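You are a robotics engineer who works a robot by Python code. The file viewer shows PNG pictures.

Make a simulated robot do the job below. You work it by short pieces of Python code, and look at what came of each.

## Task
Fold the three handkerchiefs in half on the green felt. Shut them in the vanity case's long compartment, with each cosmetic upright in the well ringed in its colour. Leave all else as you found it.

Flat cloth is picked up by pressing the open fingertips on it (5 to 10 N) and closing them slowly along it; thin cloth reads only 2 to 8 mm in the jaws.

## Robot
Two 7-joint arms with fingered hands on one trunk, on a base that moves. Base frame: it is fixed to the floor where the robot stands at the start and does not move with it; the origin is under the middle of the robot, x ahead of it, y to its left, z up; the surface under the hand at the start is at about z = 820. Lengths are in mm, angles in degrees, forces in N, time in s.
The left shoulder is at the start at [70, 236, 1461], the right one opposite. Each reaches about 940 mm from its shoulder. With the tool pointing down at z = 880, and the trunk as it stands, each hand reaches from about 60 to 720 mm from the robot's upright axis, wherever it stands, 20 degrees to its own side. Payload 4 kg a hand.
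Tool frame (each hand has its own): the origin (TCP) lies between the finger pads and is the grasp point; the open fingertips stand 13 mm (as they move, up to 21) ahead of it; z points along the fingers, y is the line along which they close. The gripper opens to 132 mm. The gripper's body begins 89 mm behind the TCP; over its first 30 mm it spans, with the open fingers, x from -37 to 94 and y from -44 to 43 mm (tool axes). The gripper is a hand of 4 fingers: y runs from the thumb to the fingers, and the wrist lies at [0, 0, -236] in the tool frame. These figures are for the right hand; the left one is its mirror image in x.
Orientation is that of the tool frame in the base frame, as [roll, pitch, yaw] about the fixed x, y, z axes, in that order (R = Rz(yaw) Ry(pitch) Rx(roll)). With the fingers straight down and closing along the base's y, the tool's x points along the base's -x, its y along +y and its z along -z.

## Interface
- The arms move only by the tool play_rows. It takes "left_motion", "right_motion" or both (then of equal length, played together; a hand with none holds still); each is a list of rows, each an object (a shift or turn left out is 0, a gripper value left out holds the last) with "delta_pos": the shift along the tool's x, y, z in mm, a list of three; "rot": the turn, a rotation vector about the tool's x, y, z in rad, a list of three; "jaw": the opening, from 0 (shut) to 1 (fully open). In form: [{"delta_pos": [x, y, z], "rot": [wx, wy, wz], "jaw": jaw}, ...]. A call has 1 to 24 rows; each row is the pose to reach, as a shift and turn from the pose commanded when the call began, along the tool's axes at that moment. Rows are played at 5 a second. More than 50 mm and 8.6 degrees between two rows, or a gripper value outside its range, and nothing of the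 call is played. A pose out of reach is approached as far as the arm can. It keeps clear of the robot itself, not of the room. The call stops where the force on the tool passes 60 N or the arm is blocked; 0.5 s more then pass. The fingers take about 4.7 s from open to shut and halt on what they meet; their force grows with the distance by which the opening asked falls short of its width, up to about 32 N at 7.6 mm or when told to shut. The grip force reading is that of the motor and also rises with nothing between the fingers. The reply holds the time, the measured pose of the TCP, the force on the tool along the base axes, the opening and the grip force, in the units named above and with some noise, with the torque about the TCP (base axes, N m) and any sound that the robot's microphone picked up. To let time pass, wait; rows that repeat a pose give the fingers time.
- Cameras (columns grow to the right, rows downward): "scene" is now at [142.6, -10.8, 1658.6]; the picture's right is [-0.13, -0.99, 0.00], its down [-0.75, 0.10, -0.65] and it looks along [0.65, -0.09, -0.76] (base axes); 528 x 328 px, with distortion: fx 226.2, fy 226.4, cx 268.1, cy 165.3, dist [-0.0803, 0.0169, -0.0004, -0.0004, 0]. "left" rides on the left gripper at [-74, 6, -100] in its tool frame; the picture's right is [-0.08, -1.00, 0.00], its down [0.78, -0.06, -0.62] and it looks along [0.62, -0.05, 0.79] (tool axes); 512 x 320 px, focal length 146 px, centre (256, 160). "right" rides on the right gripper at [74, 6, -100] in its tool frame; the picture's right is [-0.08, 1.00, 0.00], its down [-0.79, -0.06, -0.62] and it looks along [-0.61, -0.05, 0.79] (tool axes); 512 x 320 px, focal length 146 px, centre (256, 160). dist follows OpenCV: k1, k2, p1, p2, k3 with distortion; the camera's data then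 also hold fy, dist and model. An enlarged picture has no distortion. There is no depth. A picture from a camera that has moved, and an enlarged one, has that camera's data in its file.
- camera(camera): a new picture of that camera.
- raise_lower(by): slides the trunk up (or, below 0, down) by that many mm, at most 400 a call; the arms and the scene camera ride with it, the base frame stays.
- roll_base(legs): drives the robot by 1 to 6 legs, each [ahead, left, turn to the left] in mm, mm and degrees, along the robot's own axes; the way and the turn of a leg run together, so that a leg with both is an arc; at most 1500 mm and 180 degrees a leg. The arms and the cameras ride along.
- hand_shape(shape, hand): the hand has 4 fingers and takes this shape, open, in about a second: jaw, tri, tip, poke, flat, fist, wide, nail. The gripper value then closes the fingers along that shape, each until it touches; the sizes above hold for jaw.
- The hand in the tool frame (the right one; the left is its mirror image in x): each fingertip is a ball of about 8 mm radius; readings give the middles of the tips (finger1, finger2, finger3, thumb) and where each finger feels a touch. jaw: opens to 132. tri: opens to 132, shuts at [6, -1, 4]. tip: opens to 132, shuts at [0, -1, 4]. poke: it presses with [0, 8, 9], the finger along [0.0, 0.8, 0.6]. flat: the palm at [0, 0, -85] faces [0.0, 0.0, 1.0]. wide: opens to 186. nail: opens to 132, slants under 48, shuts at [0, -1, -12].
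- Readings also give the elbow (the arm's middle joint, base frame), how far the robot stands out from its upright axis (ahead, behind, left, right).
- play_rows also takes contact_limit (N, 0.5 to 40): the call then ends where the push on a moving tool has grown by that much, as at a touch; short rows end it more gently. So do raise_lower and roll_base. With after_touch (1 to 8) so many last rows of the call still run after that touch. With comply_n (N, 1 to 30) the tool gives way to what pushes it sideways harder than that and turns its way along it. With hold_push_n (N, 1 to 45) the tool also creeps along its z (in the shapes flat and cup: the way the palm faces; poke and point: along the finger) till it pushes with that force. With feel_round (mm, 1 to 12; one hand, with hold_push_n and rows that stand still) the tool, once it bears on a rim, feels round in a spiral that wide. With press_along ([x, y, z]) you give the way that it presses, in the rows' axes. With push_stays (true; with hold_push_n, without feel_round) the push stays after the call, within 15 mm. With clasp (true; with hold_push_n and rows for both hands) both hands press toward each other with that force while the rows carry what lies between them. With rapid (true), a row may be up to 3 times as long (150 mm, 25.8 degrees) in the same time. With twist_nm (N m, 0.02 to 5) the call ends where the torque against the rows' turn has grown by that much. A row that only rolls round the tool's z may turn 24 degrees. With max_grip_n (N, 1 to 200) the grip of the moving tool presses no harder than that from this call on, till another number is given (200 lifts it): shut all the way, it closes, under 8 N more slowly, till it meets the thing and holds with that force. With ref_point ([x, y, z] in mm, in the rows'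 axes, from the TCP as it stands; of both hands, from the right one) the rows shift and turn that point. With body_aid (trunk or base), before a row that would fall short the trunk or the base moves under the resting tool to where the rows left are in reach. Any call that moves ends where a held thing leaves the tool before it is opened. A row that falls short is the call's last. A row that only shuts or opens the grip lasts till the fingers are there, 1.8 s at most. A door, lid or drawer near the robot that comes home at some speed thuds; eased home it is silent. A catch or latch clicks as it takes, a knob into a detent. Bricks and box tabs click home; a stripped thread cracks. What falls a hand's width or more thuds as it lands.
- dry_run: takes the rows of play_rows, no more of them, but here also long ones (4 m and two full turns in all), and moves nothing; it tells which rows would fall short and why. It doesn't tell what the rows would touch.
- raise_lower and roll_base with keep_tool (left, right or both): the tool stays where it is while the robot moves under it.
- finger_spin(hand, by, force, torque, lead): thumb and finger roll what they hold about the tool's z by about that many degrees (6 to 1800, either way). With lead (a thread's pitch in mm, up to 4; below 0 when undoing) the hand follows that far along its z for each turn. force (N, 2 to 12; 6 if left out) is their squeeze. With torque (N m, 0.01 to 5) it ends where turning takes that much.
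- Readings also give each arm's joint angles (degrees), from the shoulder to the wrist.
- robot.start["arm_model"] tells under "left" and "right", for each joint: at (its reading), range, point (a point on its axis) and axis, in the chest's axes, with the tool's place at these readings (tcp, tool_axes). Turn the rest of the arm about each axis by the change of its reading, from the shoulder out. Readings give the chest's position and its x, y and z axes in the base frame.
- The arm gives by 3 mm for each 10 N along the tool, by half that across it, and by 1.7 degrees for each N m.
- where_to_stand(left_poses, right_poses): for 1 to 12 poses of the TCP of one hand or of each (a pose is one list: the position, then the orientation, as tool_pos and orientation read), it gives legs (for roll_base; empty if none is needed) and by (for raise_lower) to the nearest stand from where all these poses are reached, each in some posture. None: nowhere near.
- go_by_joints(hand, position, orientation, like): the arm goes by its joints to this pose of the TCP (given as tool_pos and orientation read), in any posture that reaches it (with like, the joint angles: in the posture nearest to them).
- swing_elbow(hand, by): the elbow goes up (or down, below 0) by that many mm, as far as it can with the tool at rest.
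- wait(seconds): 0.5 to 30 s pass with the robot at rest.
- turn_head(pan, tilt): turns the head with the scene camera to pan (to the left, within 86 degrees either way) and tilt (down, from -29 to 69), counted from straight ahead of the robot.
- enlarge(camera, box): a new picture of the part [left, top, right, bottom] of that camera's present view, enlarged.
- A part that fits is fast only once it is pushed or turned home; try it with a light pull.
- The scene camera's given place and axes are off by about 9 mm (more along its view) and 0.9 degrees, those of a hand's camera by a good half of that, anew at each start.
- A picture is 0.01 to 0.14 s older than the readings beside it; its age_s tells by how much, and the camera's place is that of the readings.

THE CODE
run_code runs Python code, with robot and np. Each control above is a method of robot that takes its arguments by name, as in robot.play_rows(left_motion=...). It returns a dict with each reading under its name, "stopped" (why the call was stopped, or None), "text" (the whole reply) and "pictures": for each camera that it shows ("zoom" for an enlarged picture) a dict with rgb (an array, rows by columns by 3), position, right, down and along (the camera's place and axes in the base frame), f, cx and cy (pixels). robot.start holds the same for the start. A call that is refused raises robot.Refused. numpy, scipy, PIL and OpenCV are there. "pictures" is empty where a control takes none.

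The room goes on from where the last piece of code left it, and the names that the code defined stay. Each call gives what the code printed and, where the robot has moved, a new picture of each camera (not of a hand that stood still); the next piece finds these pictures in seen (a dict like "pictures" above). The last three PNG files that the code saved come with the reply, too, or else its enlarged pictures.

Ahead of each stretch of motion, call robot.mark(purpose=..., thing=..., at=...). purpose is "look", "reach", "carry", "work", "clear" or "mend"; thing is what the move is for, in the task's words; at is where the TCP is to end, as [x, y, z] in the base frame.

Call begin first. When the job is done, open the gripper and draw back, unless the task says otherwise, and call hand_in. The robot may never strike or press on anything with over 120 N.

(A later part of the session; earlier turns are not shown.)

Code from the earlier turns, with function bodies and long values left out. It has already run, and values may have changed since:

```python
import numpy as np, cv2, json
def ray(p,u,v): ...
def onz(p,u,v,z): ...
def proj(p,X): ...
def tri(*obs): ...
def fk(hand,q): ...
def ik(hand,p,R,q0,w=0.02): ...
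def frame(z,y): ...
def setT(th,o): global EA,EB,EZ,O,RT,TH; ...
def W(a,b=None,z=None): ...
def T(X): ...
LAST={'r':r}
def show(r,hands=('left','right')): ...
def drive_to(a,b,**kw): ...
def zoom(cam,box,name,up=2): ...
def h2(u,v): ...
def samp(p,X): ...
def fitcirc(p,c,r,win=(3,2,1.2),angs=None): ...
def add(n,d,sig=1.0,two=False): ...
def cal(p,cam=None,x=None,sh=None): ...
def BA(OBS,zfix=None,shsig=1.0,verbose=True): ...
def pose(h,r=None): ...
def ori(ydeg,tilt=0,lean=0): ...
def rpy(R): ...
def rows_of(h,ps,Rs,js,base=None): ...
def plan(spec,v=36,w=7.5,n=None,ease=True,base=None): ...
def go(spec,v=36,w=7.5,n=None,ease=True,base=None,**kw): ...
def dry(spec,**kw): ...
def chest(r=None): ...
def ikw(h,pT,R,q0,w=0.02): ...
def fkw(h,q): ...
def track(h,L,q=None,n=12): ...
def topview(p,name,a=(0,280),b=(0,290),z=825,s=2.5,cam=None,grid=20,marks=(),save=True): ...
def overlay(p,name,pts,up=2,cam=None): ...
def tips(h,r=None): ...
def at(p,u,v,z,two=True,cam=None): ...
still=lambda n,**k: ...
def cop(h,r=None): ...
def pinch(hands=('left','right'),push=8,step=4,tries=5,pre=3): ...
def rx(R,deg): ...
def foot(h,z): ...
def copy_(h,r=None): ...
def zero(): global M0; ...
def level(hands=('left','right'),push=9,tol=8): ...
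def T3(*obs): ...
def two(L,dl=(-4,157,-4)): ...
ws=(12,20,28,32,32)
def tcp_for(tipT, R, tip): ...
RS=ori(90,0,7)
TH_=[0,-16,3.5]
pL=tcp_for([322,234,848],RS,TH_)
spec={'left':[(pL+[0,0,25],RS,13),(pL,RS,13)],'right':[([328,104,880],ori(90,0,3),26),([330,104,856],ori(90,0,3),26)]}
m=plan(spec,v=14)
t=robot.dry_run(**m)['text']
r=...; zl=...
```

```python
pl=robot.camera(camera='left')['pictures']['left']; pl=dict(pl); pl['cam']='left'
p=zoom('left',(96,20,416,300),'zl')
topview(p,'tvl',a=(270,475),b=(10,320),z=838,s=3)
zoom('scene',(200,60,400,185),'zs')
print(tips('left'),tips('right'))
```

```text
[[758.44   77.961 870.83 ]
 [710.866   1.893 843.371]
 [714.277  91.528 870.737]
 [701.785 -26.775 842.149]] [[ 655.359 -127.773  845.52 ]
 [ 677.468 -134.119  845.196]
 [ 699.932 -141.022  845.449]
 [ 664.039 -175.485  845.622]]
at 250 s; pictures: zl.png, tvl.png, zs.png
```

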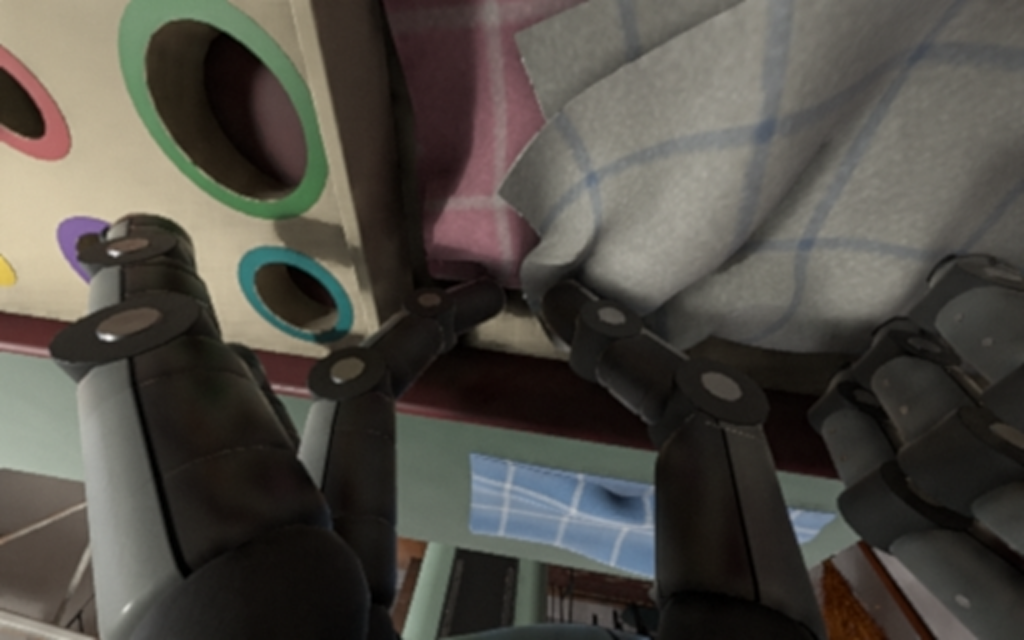

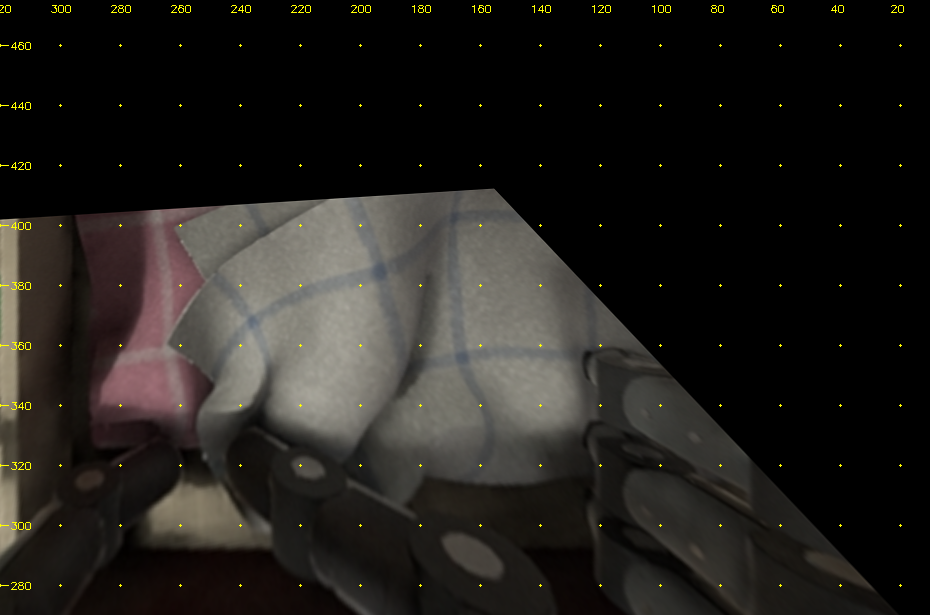

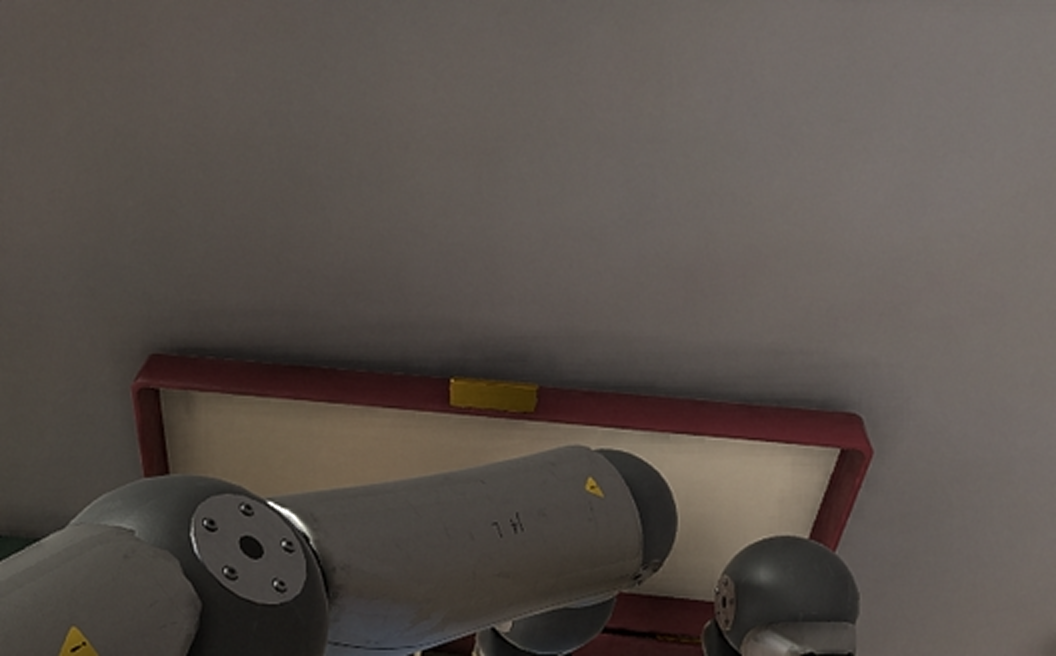

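```python
robot.mark(purpose='mend',thing='white handkerchief',at=W(322,279,842).tolist())
r=robot.play_rows(left_motion=still(4),hold_push_n=4); show(r)
p,R=pose('left'); print(T(tips('left')).round(1))
if abs(r['left_wrist_force'][2])>2.5:
    rows=[{'delta_pos':[0,y,0]} for y in (3,8,14,20,25,28)]
    r=robot.play_rows(left_motion=rows,hold_push_n=4); show(r); print(T(tips('left')).round(1))
p=zoom('left',(56,0,456,250),'zl')
topview(p,'tvl',a=(270,475),b=(10,320),z=838,s=3)
```

```text
t 250.8 stopped None base [155.0, 177.7, -17.3] chest z 1399.3
  left T [322.1 251.  844.6] rpy [173.2, 0.1, 162.8] F [-0.2 -0.9  4.6] w 13.6 g 0.0 q [  72.  -19. -127.   27.  -65.   14. -125.]
  right T [330.  104.4 849.3] rpy [177.0, -0.1, 163.2] F [-0.4  1.   3.7] w 27.9 g 0.0 q [ 22.  -5.  -2.  72.  -6. -94. -80.]
   > left joints allow a turn about the tool's z of: [60.0, -20.0]
[[345.6 351.8 868.5]
 [322.4 265.1 841.1]
 [299.4 351.9 868.4]
 [322.2 235.  840. ]]
t 252.5 stopped None base [154.9, 177.5, -17.3] chest z 1399.2
  left T [321.5 272.6 847.2] rpy [173.2, 0.1, 162.5] F [  3.  -12.6   0.3] w 9.7 g 0.1 q [  75.  -12. -123.   38.  -65.    9. -123.]
  right T [330.1 103.8 849.1] rpy [177.0, -0.1, 163.2] F [-0.6  1.5  3.7] w 27.1 g 0.0 q [ 22.  -5.  -2.  72.  -6. -94. -80.]
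   > left_touch: [-, [-0.1, 30.8, -9.6], -, -]
   > left joints allow a turn about the tool's z of: [60.0, -360.0]
[[345.5 373.3 871.1]
 [322.1 278.5 844.9]
 [299.3 373.5 871. ]
 [320.7 257.4 841.3]]
at 253 s; pictures: scene, left, zl.png, tvl.png
```

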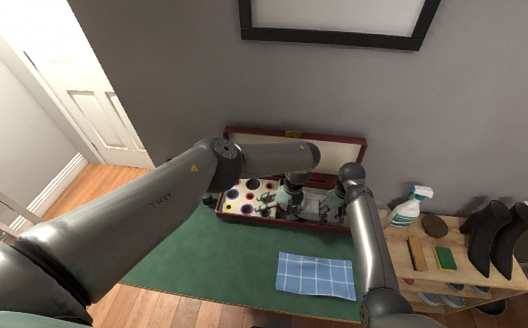

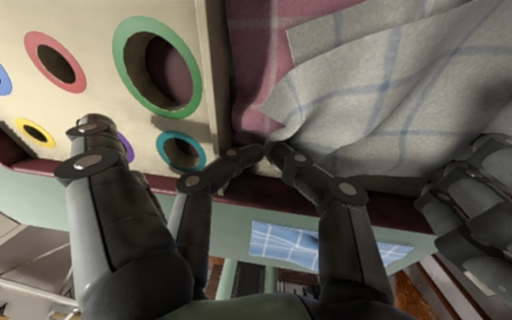

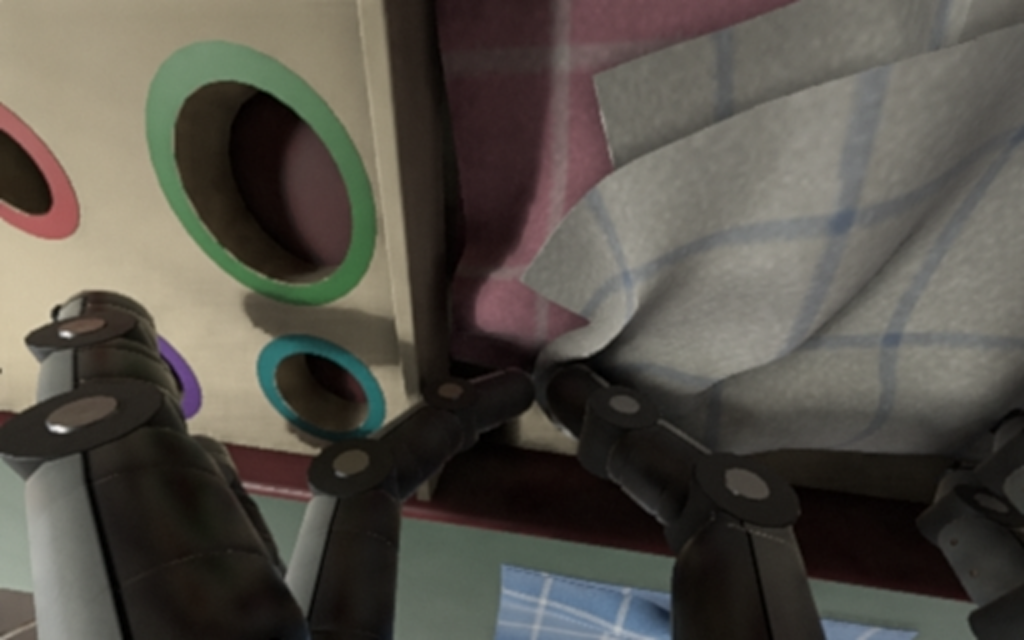

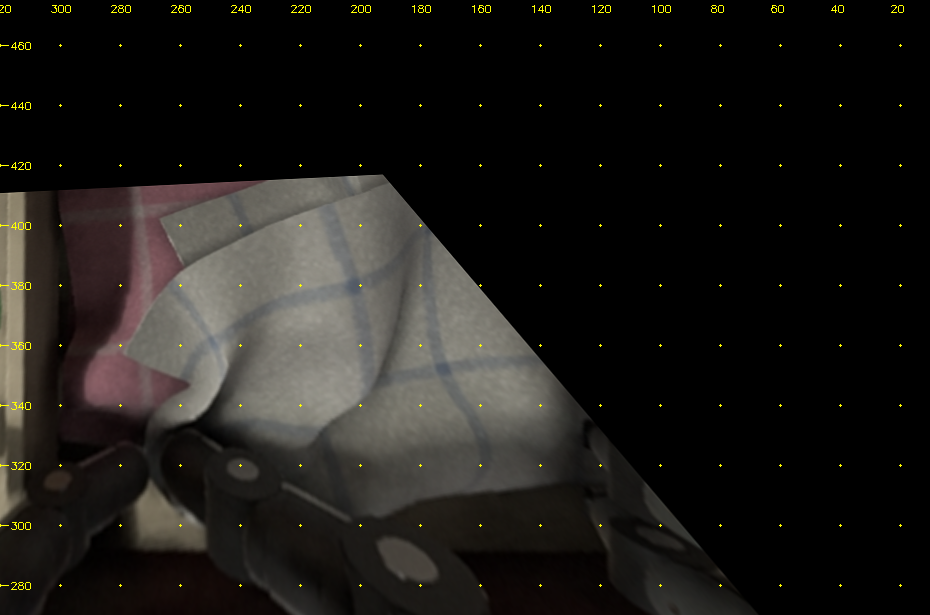

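```python
Rm=ori(90,16,12)
t1=tcp_for([360,260,858],Rm,[0,-12,4.5]); t2=tcp_for([418,268,840],ori(90,22,12),[0,-12,4.5]); print(t1,t2)
sp={'left':[([322,264,856],ori(90,2,8),13),([330,264,872],ori(90,7,10),13),(t1+[0,0,4],Rm,4)]}
dry({'left':sp['left']+[(t1-[0,0,18],Rm,4),(t2,ori(90,22,12),4)]})
print(T(tips('left')))
```

```text
[358.76  270.838 864.726] [416.314 278.87  846.576]
7 rows
every row is in reach
left fingertips at the last pose, as now bent (base frame): [[851.0, 82.0, 886.0], [816.0, 12.0, 843.0], [811.0, 96.0, 869.0], [805.0, -21.0, 838.0]]
[[345.467 373.279 871.054]
 [322.1   278.477 844.885]
 [299.267 373.527 870.961]
 [320.748 257.368 841.257]]
at 255 s; pictures: scene, left
```

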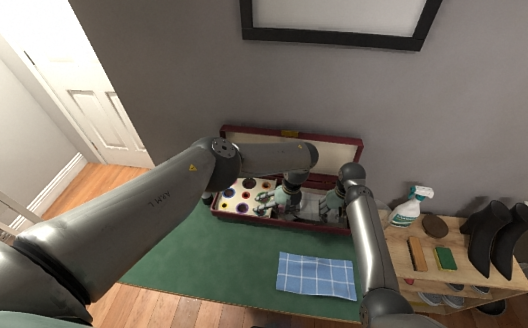

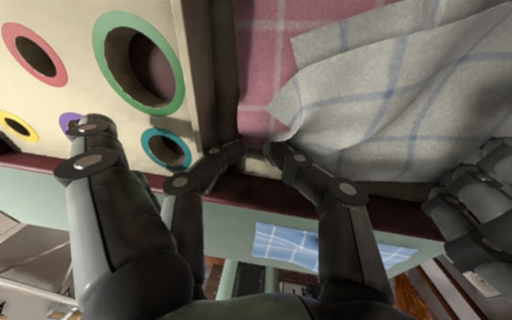

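```python
r=robot.camera(camera='left'); print(r['text'])
p=zoom('left',(0,0,320,200),'zl')
topview(p,'tvl',a=(260,475),b=(240,540),z=849.5,s=3,marks=[(372.3,343.5),(312.6,343.5),(372.2,414),(312.5,414),(312.5,484.4)])
zoom('scene',(190,110,380,240),'zs')
```

```text
taken
at 255 s; pictures: zl.png, tvl.png, zs.png
```

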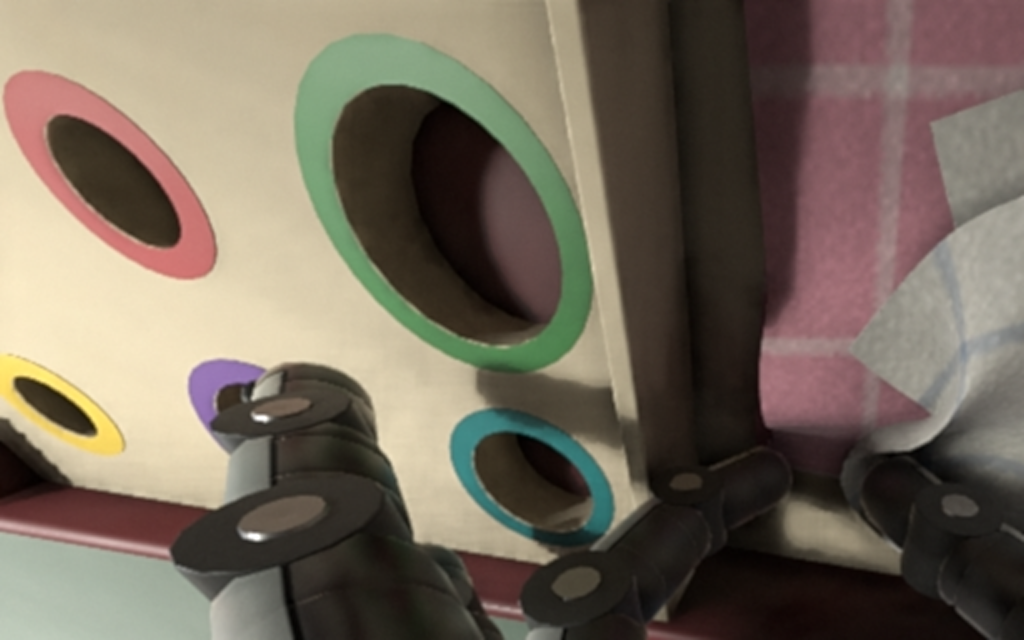

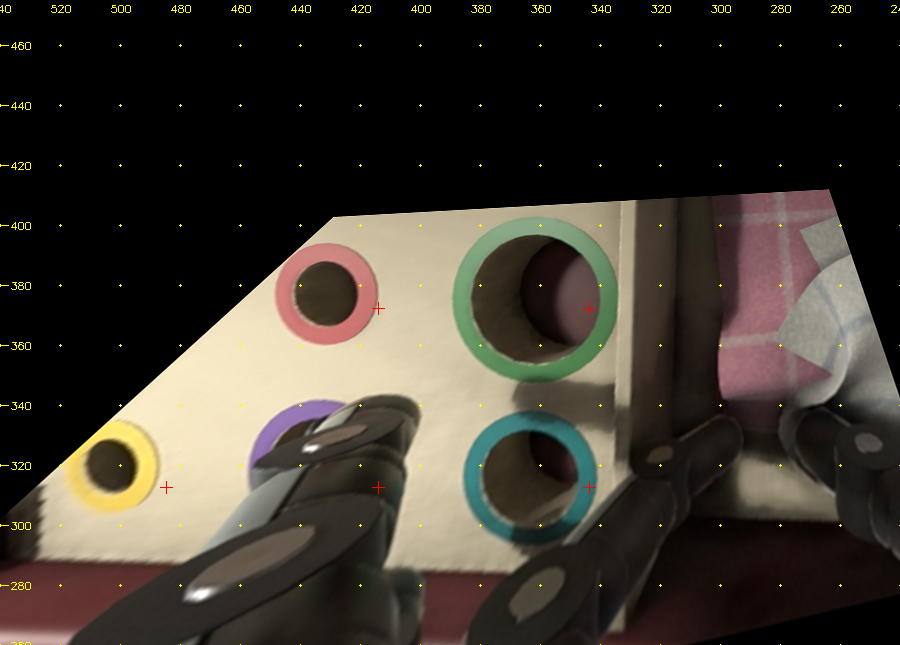

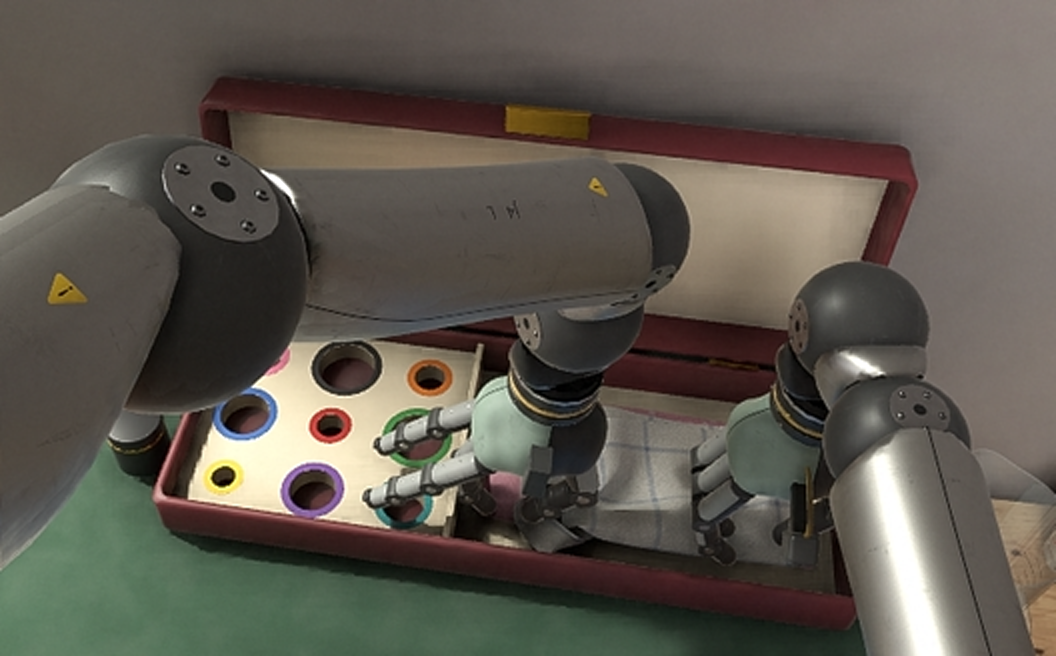

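```python
q=robot.camera(camera='left')['pictures']['left']; p0,R0=pose('left')
pn=np.array(q['position'])-R0@np.array([-74,6,-100.]); print(T(pn))
Rm=ori(90,16,12)
t1=tcp_for([362,264,862],Rm,[0,-12,4.5])
sp={'left':[([324,276,858],ori(90,2,8),13),([334,274,874],ori(90,7,10),13),(t1,Rm,4)]}
robot.mark(purpose='mend',thing='white handkerchief',at=W(t1).tolist())
r=go(sp,v=20,base={'left':(pn,R0)}); print(T(tips('left')).round(1))
p=zoom('left',(56,0,456,250),'zl')
topview(p,'tvl',a=(270,475),b=(30,340),z=838,s=3,marks=[T(tips('left'))[3]])
zoom('scene',(240,150,370,240),'zs')
```

```text
[320.651 280.49  845.864]
t 257.2 stopped None base [155.0, 177.7, -17.3] chest z 1401.3
  left T [362.4 273.2 868.9] rpy [167.3, 15.4, 159.9] F [-0.1  0.4  0.2] w 3.7 g 0.1 q [  76.  -11. -122.   46.  -63.  -11. -117.]
   > left joints allow a turn about the tool's z of: [70.0, -360.0]
[[381.3 367.5 905.2]
 [363.4 284.1 866.7]
 [336.2 370.5 893.7]
 [363.6 262.1 862.2]]
at 257 s; pictures: scene, left, zl.png, tvl.png, zs.png
```

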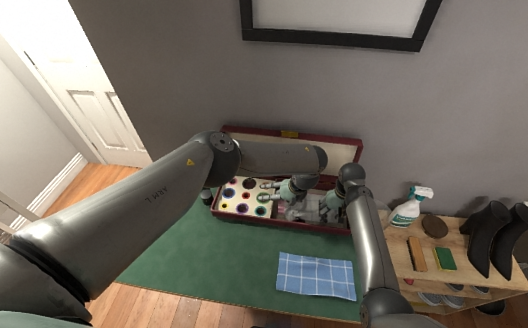

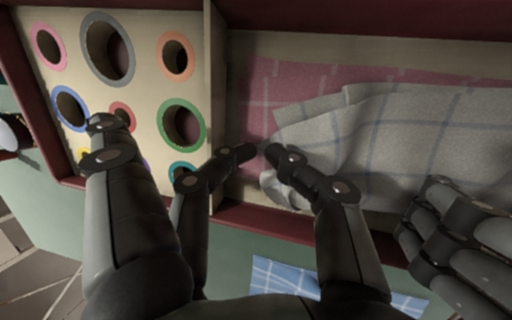

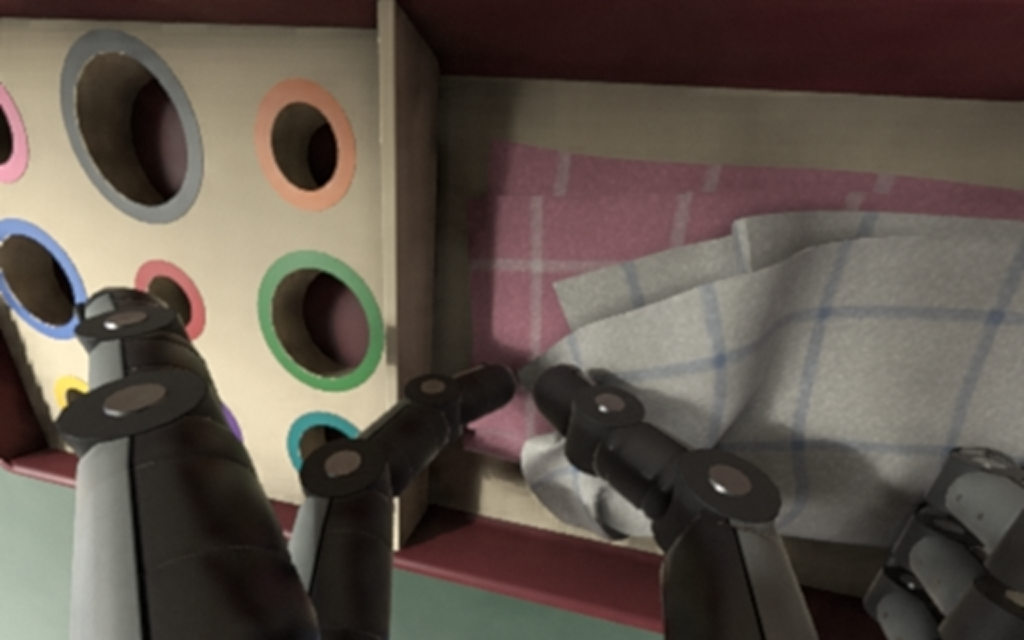

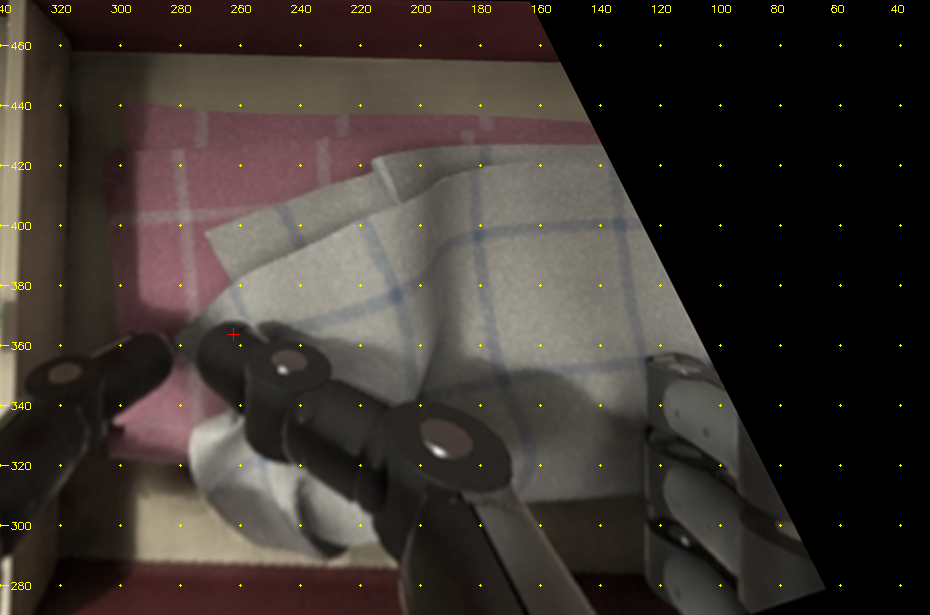

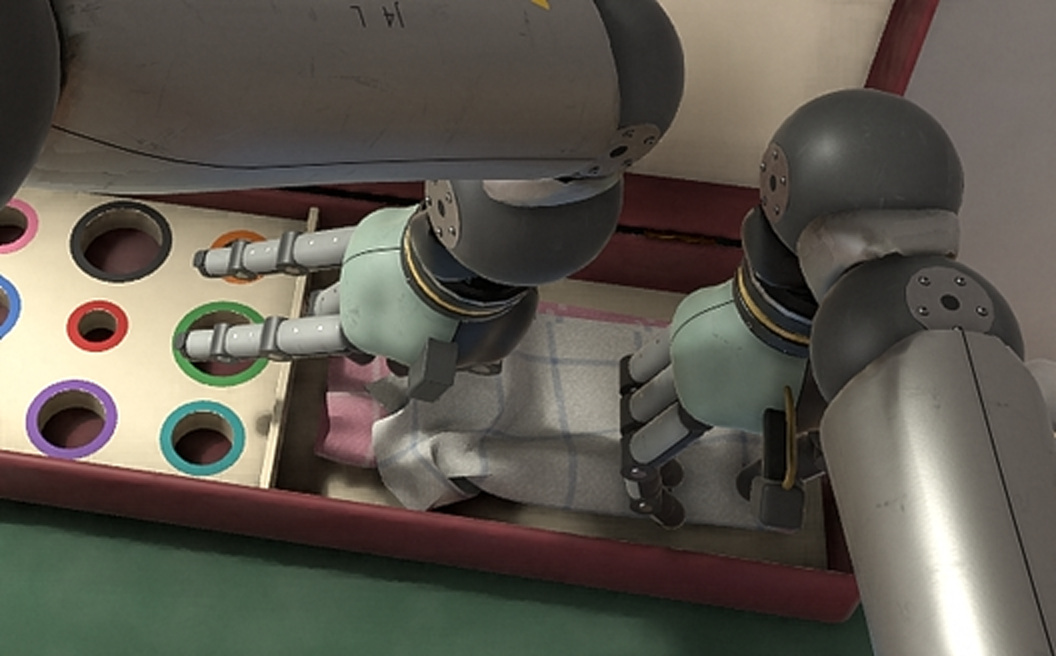

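```python
Rm=ori(90,16,12)
t1=tcp_for([361,266,843],Rm,[0,-12,4.5]); t2=tcp_for([420,277,840],ori(90,20,12),[0,-12,4.5])
robot.mark(purpose='mend',thing='white handkerchief',at=W(t2).tolist())
r=go({'left':[(t1,Rm)]},v=12)
r=robot.play_rows(left_motion=still(4),hold_push_n=4); show(r,['left']); print(T(tips('left')).round(1))
if r['left_wrist_force'][2]>2:
    z=T(pose('left')[0])[2]
    r=go({'left':[([t2[0],t2[1],z],ori(90,20,12))]},v=9,hold_push_n=3.5); print(T(tips('left')).round(1))
p=zoom('left',(56,20,456,270),'zl')
topview(p,'tvl',a=(270,475),b=(30,340),z=838,s=3,marks=[T(tips('left'))[3]])
zoom('scene',(240,150,370,240),'zs')
```

```text
t 258.5 stopped None base [155.0, 177.7, -17.3] chest z 1401.4
  left T [359.7 277.2 849.8] rpy [167.7, 15.9, 159.6] F [-0.2  0.2  0.2] w 3.7 g 0.1 q [  74.  -11. -123.   46.  -61.  -12. -118.]
   > left joints allow a turn about the tool's z of: [70.0, -360.0]
t 259.7 stopped None base [155.0, 177.7, -17.3] chest z 1401.4
  left T [360.8 277.3 846. ] rpy [167.8, 15.9, 159.5] F [-0.5 -0.1  2.8] w 3.5 g 0.0 q [  74.  -11. -123.   45.  -60.  -11. -119.]
   > left joints allow a turn about the tool's z of: [70.0, -360.0]
[[380.3 373.2 883.1]
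 [362.  288.2 843.7]
 [335.3 375.1 869.7]
 [361.  267.2 840.6]]
t 261.9 stopped None base [155.0, 177.7, -17.3] chest z 1401.3
  left T [418.5 286.9 846.7] rpy [167.0, 19.2, 158.7] F [-0.8 -0.8  0.7] w 2.4 g 0.1 q [  68.  -20. -129.   19.  -56.   -2. -130.]
   > left_touch: [-, [0.7, 34.3, -7.0], -, -]
   > left joints allow a turn about the tool's z of: [60.0, -360.0]
[[436.1 381.3 886.1]
 [419.6 297.  843.9]
 [392.6 384.7 869.9]
 [419.  276.8 841.2]]
at 262 s; pictures: scene, left, zl.png, tvl.png, zs.png
```

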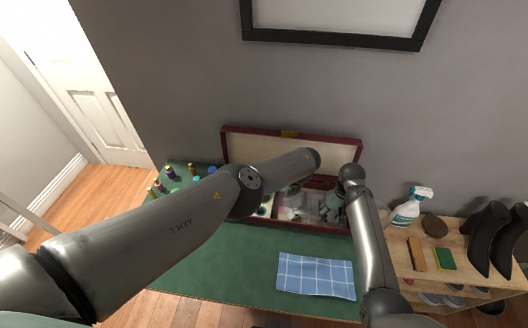

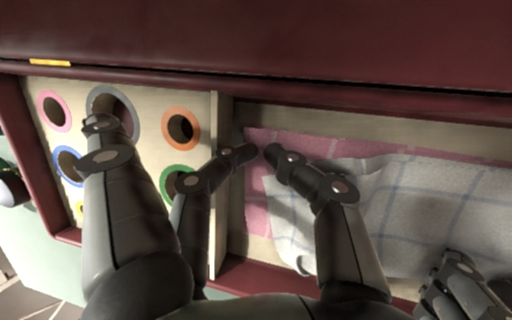

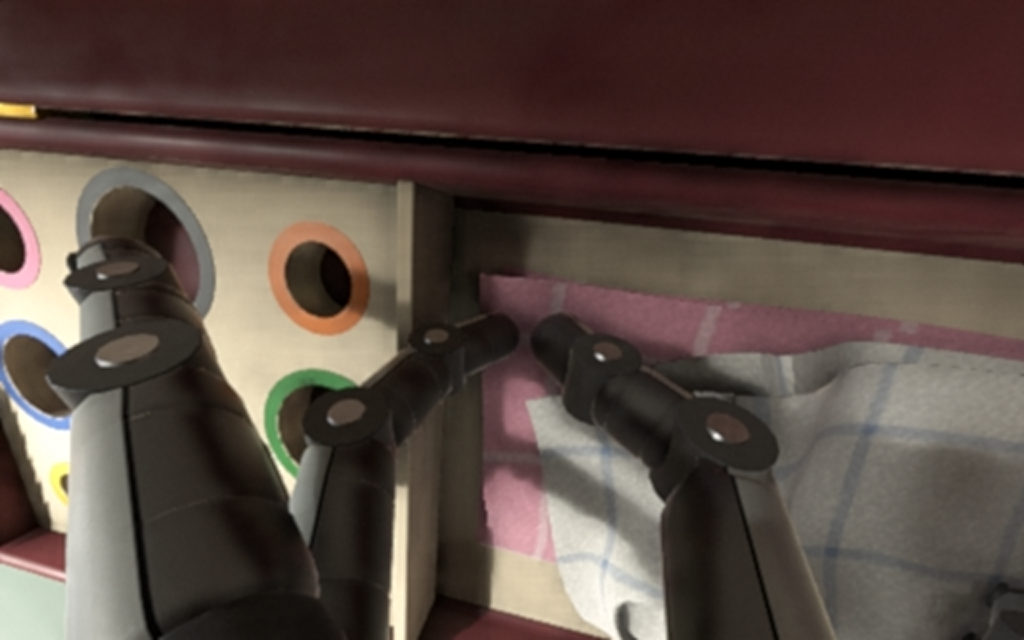

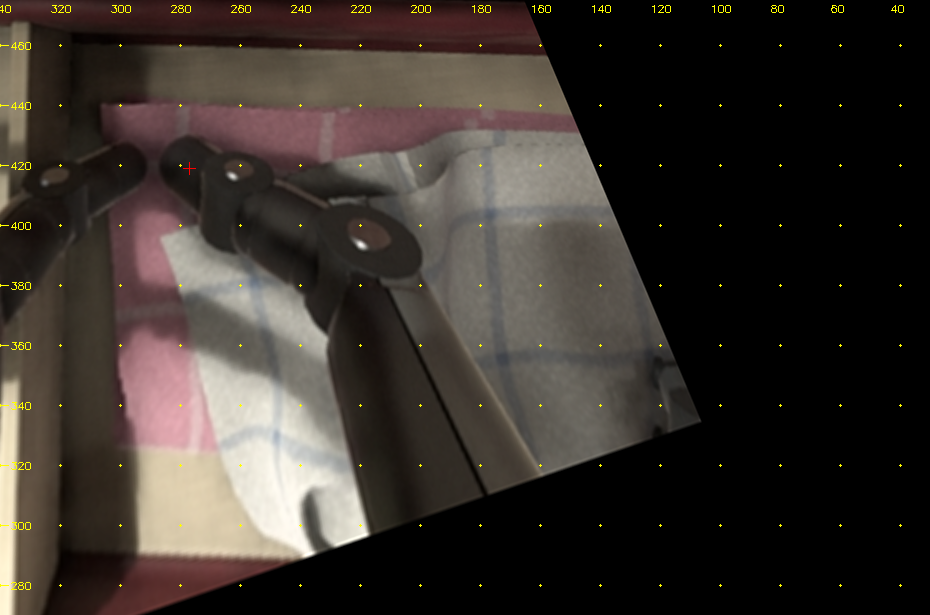

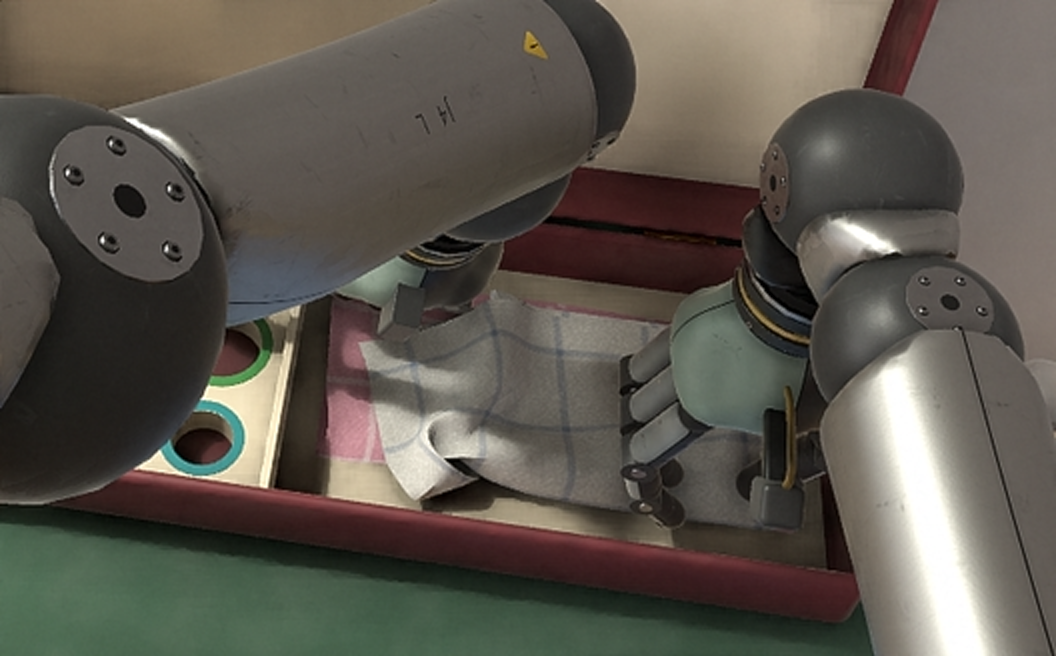

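```python
Rm=ori(90,12,10)
t1=tcp_for([322,250,872],Rm,[0,-11,4.5])
sp={'left':[([412,280,862],ori(90,19,12)),([380,274,878],ori(90,16,11)),(t1,Rm)]}
dry(sp)
robot.mark(purpose='mend',thing='white handkerchief',at=W(t1).tolist())
r=go(sp,v=24); print(T(tips('left')).round(1))
p=zoom('left',(136,40,436,228),'zl')
topview(p,'tvl',a=(270,475),b=(30,340),z=838,s=3,marks=[T(tips('left'))[3]])
zoom('scene',(265,190,335,236),'zs')
```

```text
5 rows
every row is in reach
left fingertips at the last pose, as now bent (base frame): [[756.0, 86.0, 911.0], [712.0, 8.0, 875.0], [713.0, 100.0, 901.0], [706.0, -11.0, 873.0]]
t 263.9 stopped None base [155.0, 177.7, -17.3] chest z 1401.0
  left T [320.3 262.4 878.7] rpy [169.8, 11.9, 160.7] F [0.1 0.4 0. ] w 2.6 g 0.0 q [  77.   -6. -114.   58.  -68.  -15. -114.]
   > left joints allow a turn about the tool's z of: [80.0, -360.0]
[[340.5 358.7 911.8]
 [321.1 272.8 875.7]
 [295.2 360.5 901.3]
 [320.3 252.1 873.6]]
at 264 s; pictures: scene, right, left, zl.png, tvl.png, zs.png
```

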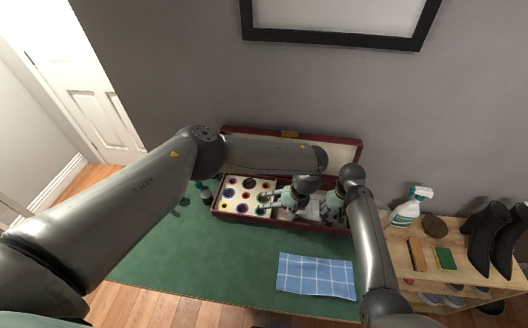

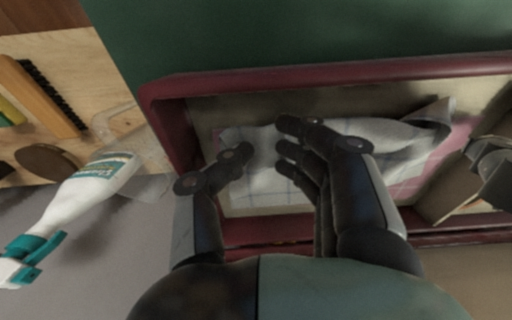

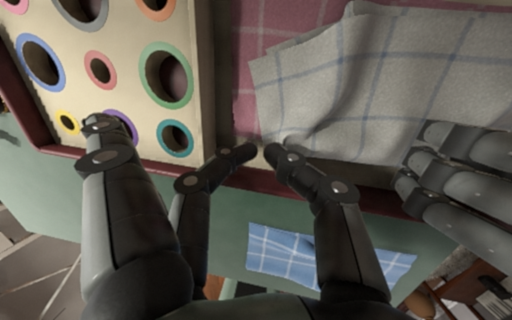

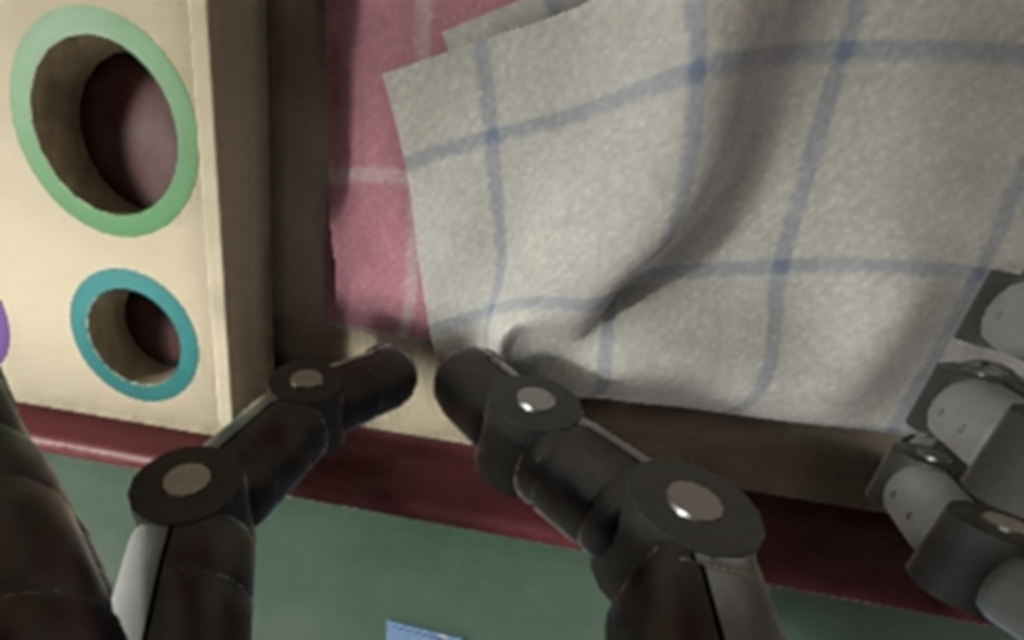

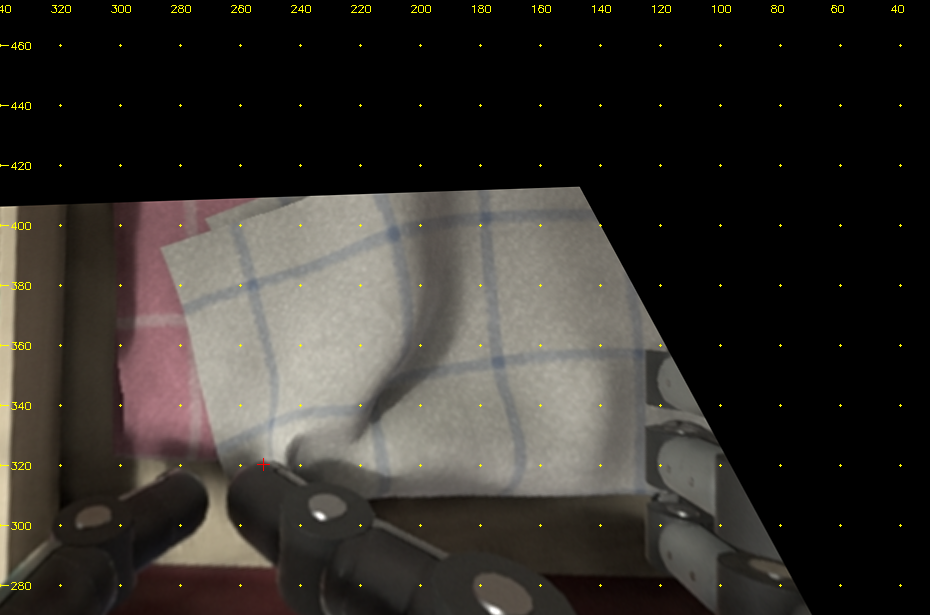

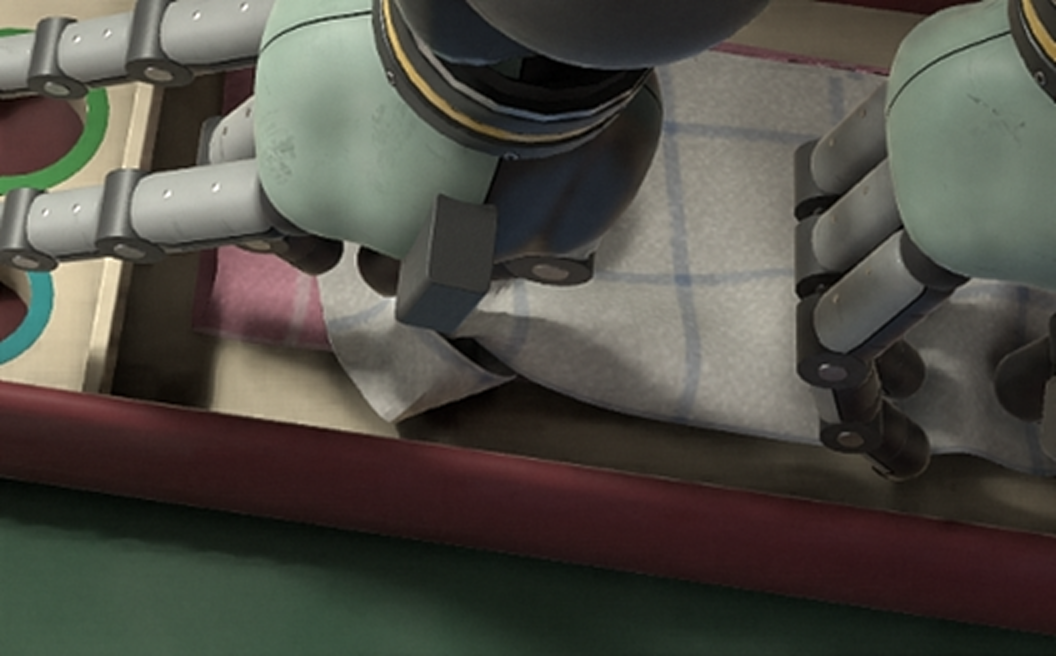

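```python
Rm=ori(90,6,18)
t1=tcp_for([305,247,842],Rm,[0,-11,4.5]); t2=tcp_for([316,279,838],Rm,[0,-11,4.5]); print(t1,t2)
sp={'left':[(t1+[0,0,16],Rm),(t1,Rm)]}
dry({'left':sp['left']+[(t1-[0,0,8],Rm),(t2-[0,0,4],Rm)]})
```

```text
[304.53  256.079 849.655] [315.53  288.079 845.655]
5 rows
every row is in reach
left fingertips at the last pose, as now bent (base frame): [[759.0, 107.0, 885.0], [715.0, 35.0, 840.0], [715.0, 121.0, 879.0], [709.0, 16.0, 834.0]]
at 264 s; pictures: scene
```

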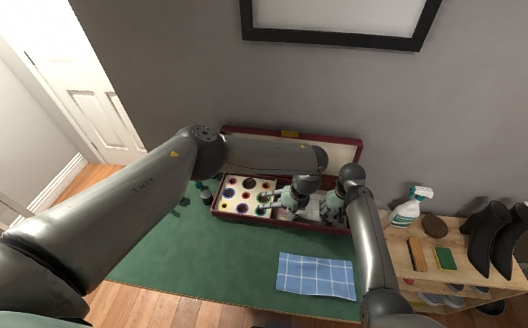

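```python
robot.mark(purpose='mend',thing='white handkerchief',at=W(t2).tolist())
r=go(sp,v=12,contact_limit=4)
r=robot.play_rows(left_motion=still(4),hold_push_n=4); show(r,['left']); print(T(tips('left')).round(1))
Fz=r['left_wrist_force'][2]
if Fz>2 and abs(r['left_wrist_force'][0])<4:
    pT=T(pose('left')[0])
    r=go({'left':[([pT[0]+10,286,pT[2]],Rm)]},v=7,hold_push_n=4); print(T(tips('left')).round(1))
p=zoom('left',(136,40,436,228),'zl')
topview(p,'tvl',a=(270,475),b=(30,340),z=838,s=3,marks=[T(tips('left'))[3]])
zoom('scene',(265,190,335,236),'zs')
```

```text
t 267.3 stopped None base [155.0, 177.7, -17.3] chest z 1401.0
  left T [304.8 254.9 849. ] rpy [161.8, 5.8, 160.8] F [0.  0.2 0.4] w 2.6 g 0.0 q [  56.  -15.  -64.   27.  -72.  -63. -153.]
   > left joints allow a turn about the tool's z of: [30.0, -290.0]
t 268.4 stopped None base [155.0, 177.7, -17.3] chest z 1401.0
  left T [305.5 256.3 846.5] rpy [161.9, 5.8, 160.8] F [-0.4 -0.5  3.2] w 5.1 g 0.1 q [  55.  -15.  -64.   26.  -72.  -62. -154.]
   > left joints allow a turn about the tool's z of: [20.0, -280.0]
[[327.5 347.6 890.7]
 [305.9 267.1 845. ]
 [281.3 349.5 885. ]
 [305.8 247.1 839.7]]
t 270.3 stopped None base [155.0, 177.7, -17.3] chest z 1400.9
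  left T [314.6 285.4 848. ] rpy [161.9, 5.7, 161.3] F [0.2 0.2 0.1] w 4.6 g 0.0 q [  55.  -11.  -64.   31.  -75.  -62. -151.]
   > left joints allow a turn about the tool's z of: [60.0, -330.0]
[[335.8 376.9 892.2]
 [314.8 296.2 846.5]
 [291.1 379.3 886.6]
 [315.9 275.2 841.8]]
at 270 s; pictures: scene, left, zl.png, tvl.png, zs.png
```

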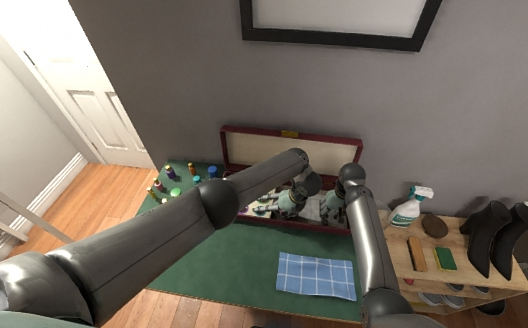

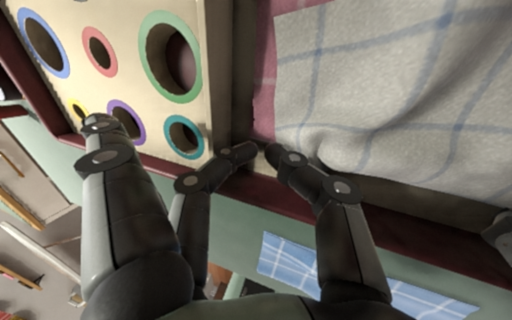

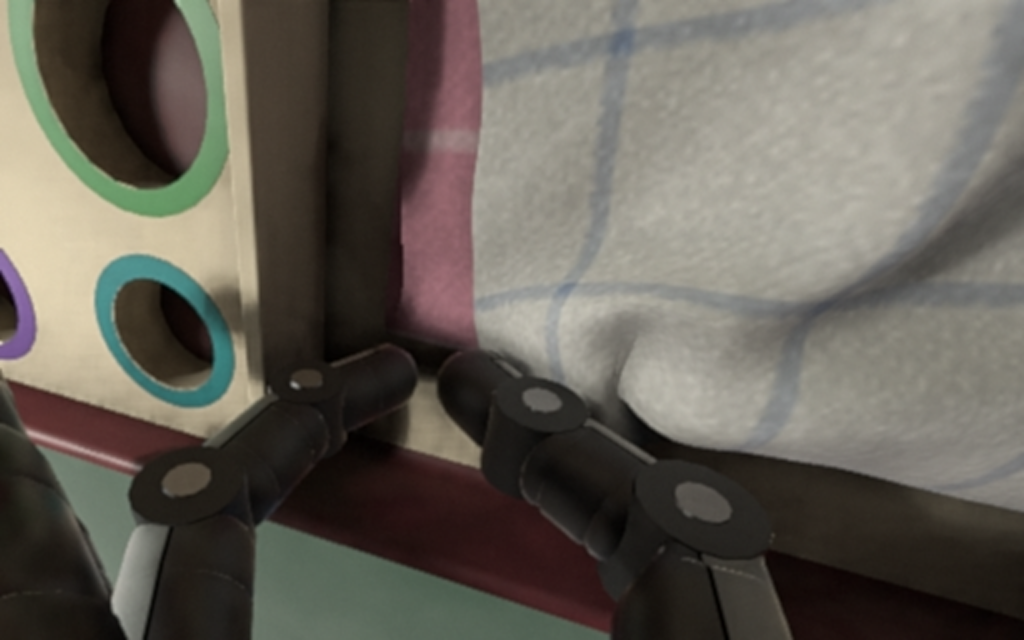

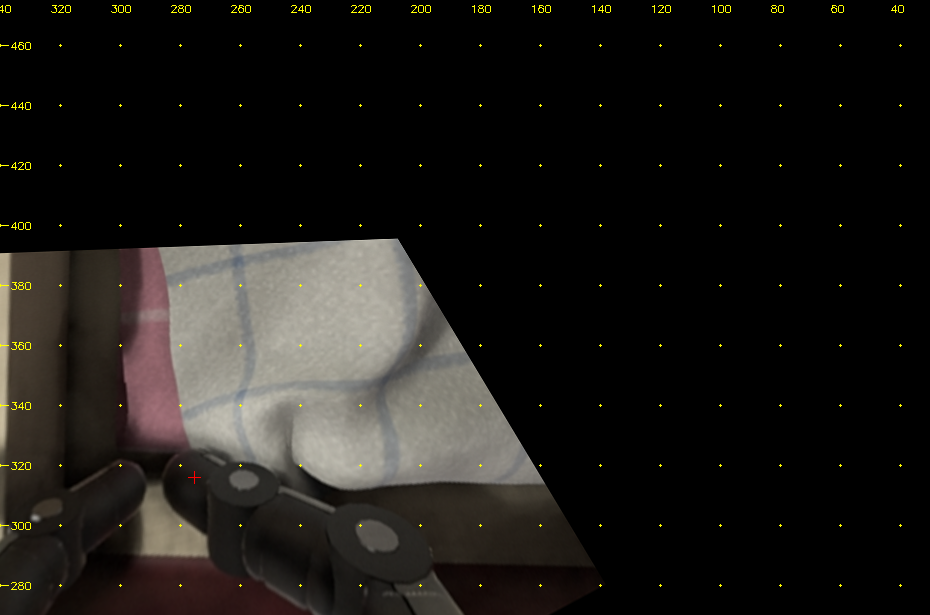

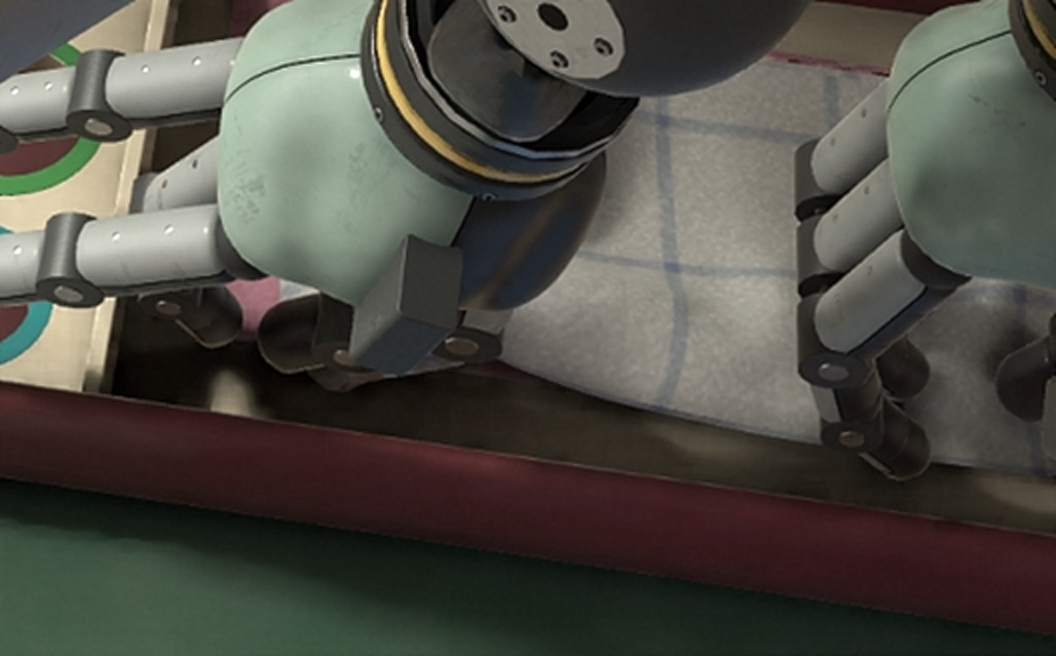

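```python
sp={'left':[([314,281,872],ori(90,8,15)),([325,262,915],ori(90,14,8)),([318,245,955],ori(90,18,2),20)],
    'right':[([330,104,872],ori(90,3)),([322,100,915],ori(90,4)),([295,95,955],ori(90,4),30)]}
robot.mark(purpose='clear',thing='white handkerchief',at=W(318,245,955).tolist())
r=go(sp,v=26)
p=zoom('left',(136,0,456,200),'zl')
topview(p,'tvl',a=(270,475),b=(30,340),z=838,s=3)
p=zoom('scene',(265,175,365,236),'zs')
```

```text
t 272.2 stopped None base [155.0, 177.7, -17.3] chest z 1400.2
  left T [318.9 245.1 955.5] rpy [178.0, 18.1, 162.5] F [-0.1  0.5  0. ] w 19.8 g 0.0 q [  31.  -12.  -19.   75.  -83.  -99. -166.]
  right T [294.4  95.3 954.9] rpy [179.9, 3.8, 162.7] F [-0.1 -0.2  0.4] w 29.7 g 0.1 q [  16.   -3.   -5.   97.   -6. -110.  -78.]
   > left joints allow a turn about the tool's z of: [0.0, -360.0]
   > right joints allow a turn about the tool's z of: [280.0, -70.0]
at 272 s; pictures: scene, right, left, zl.png, tvl.png, zs.png
```

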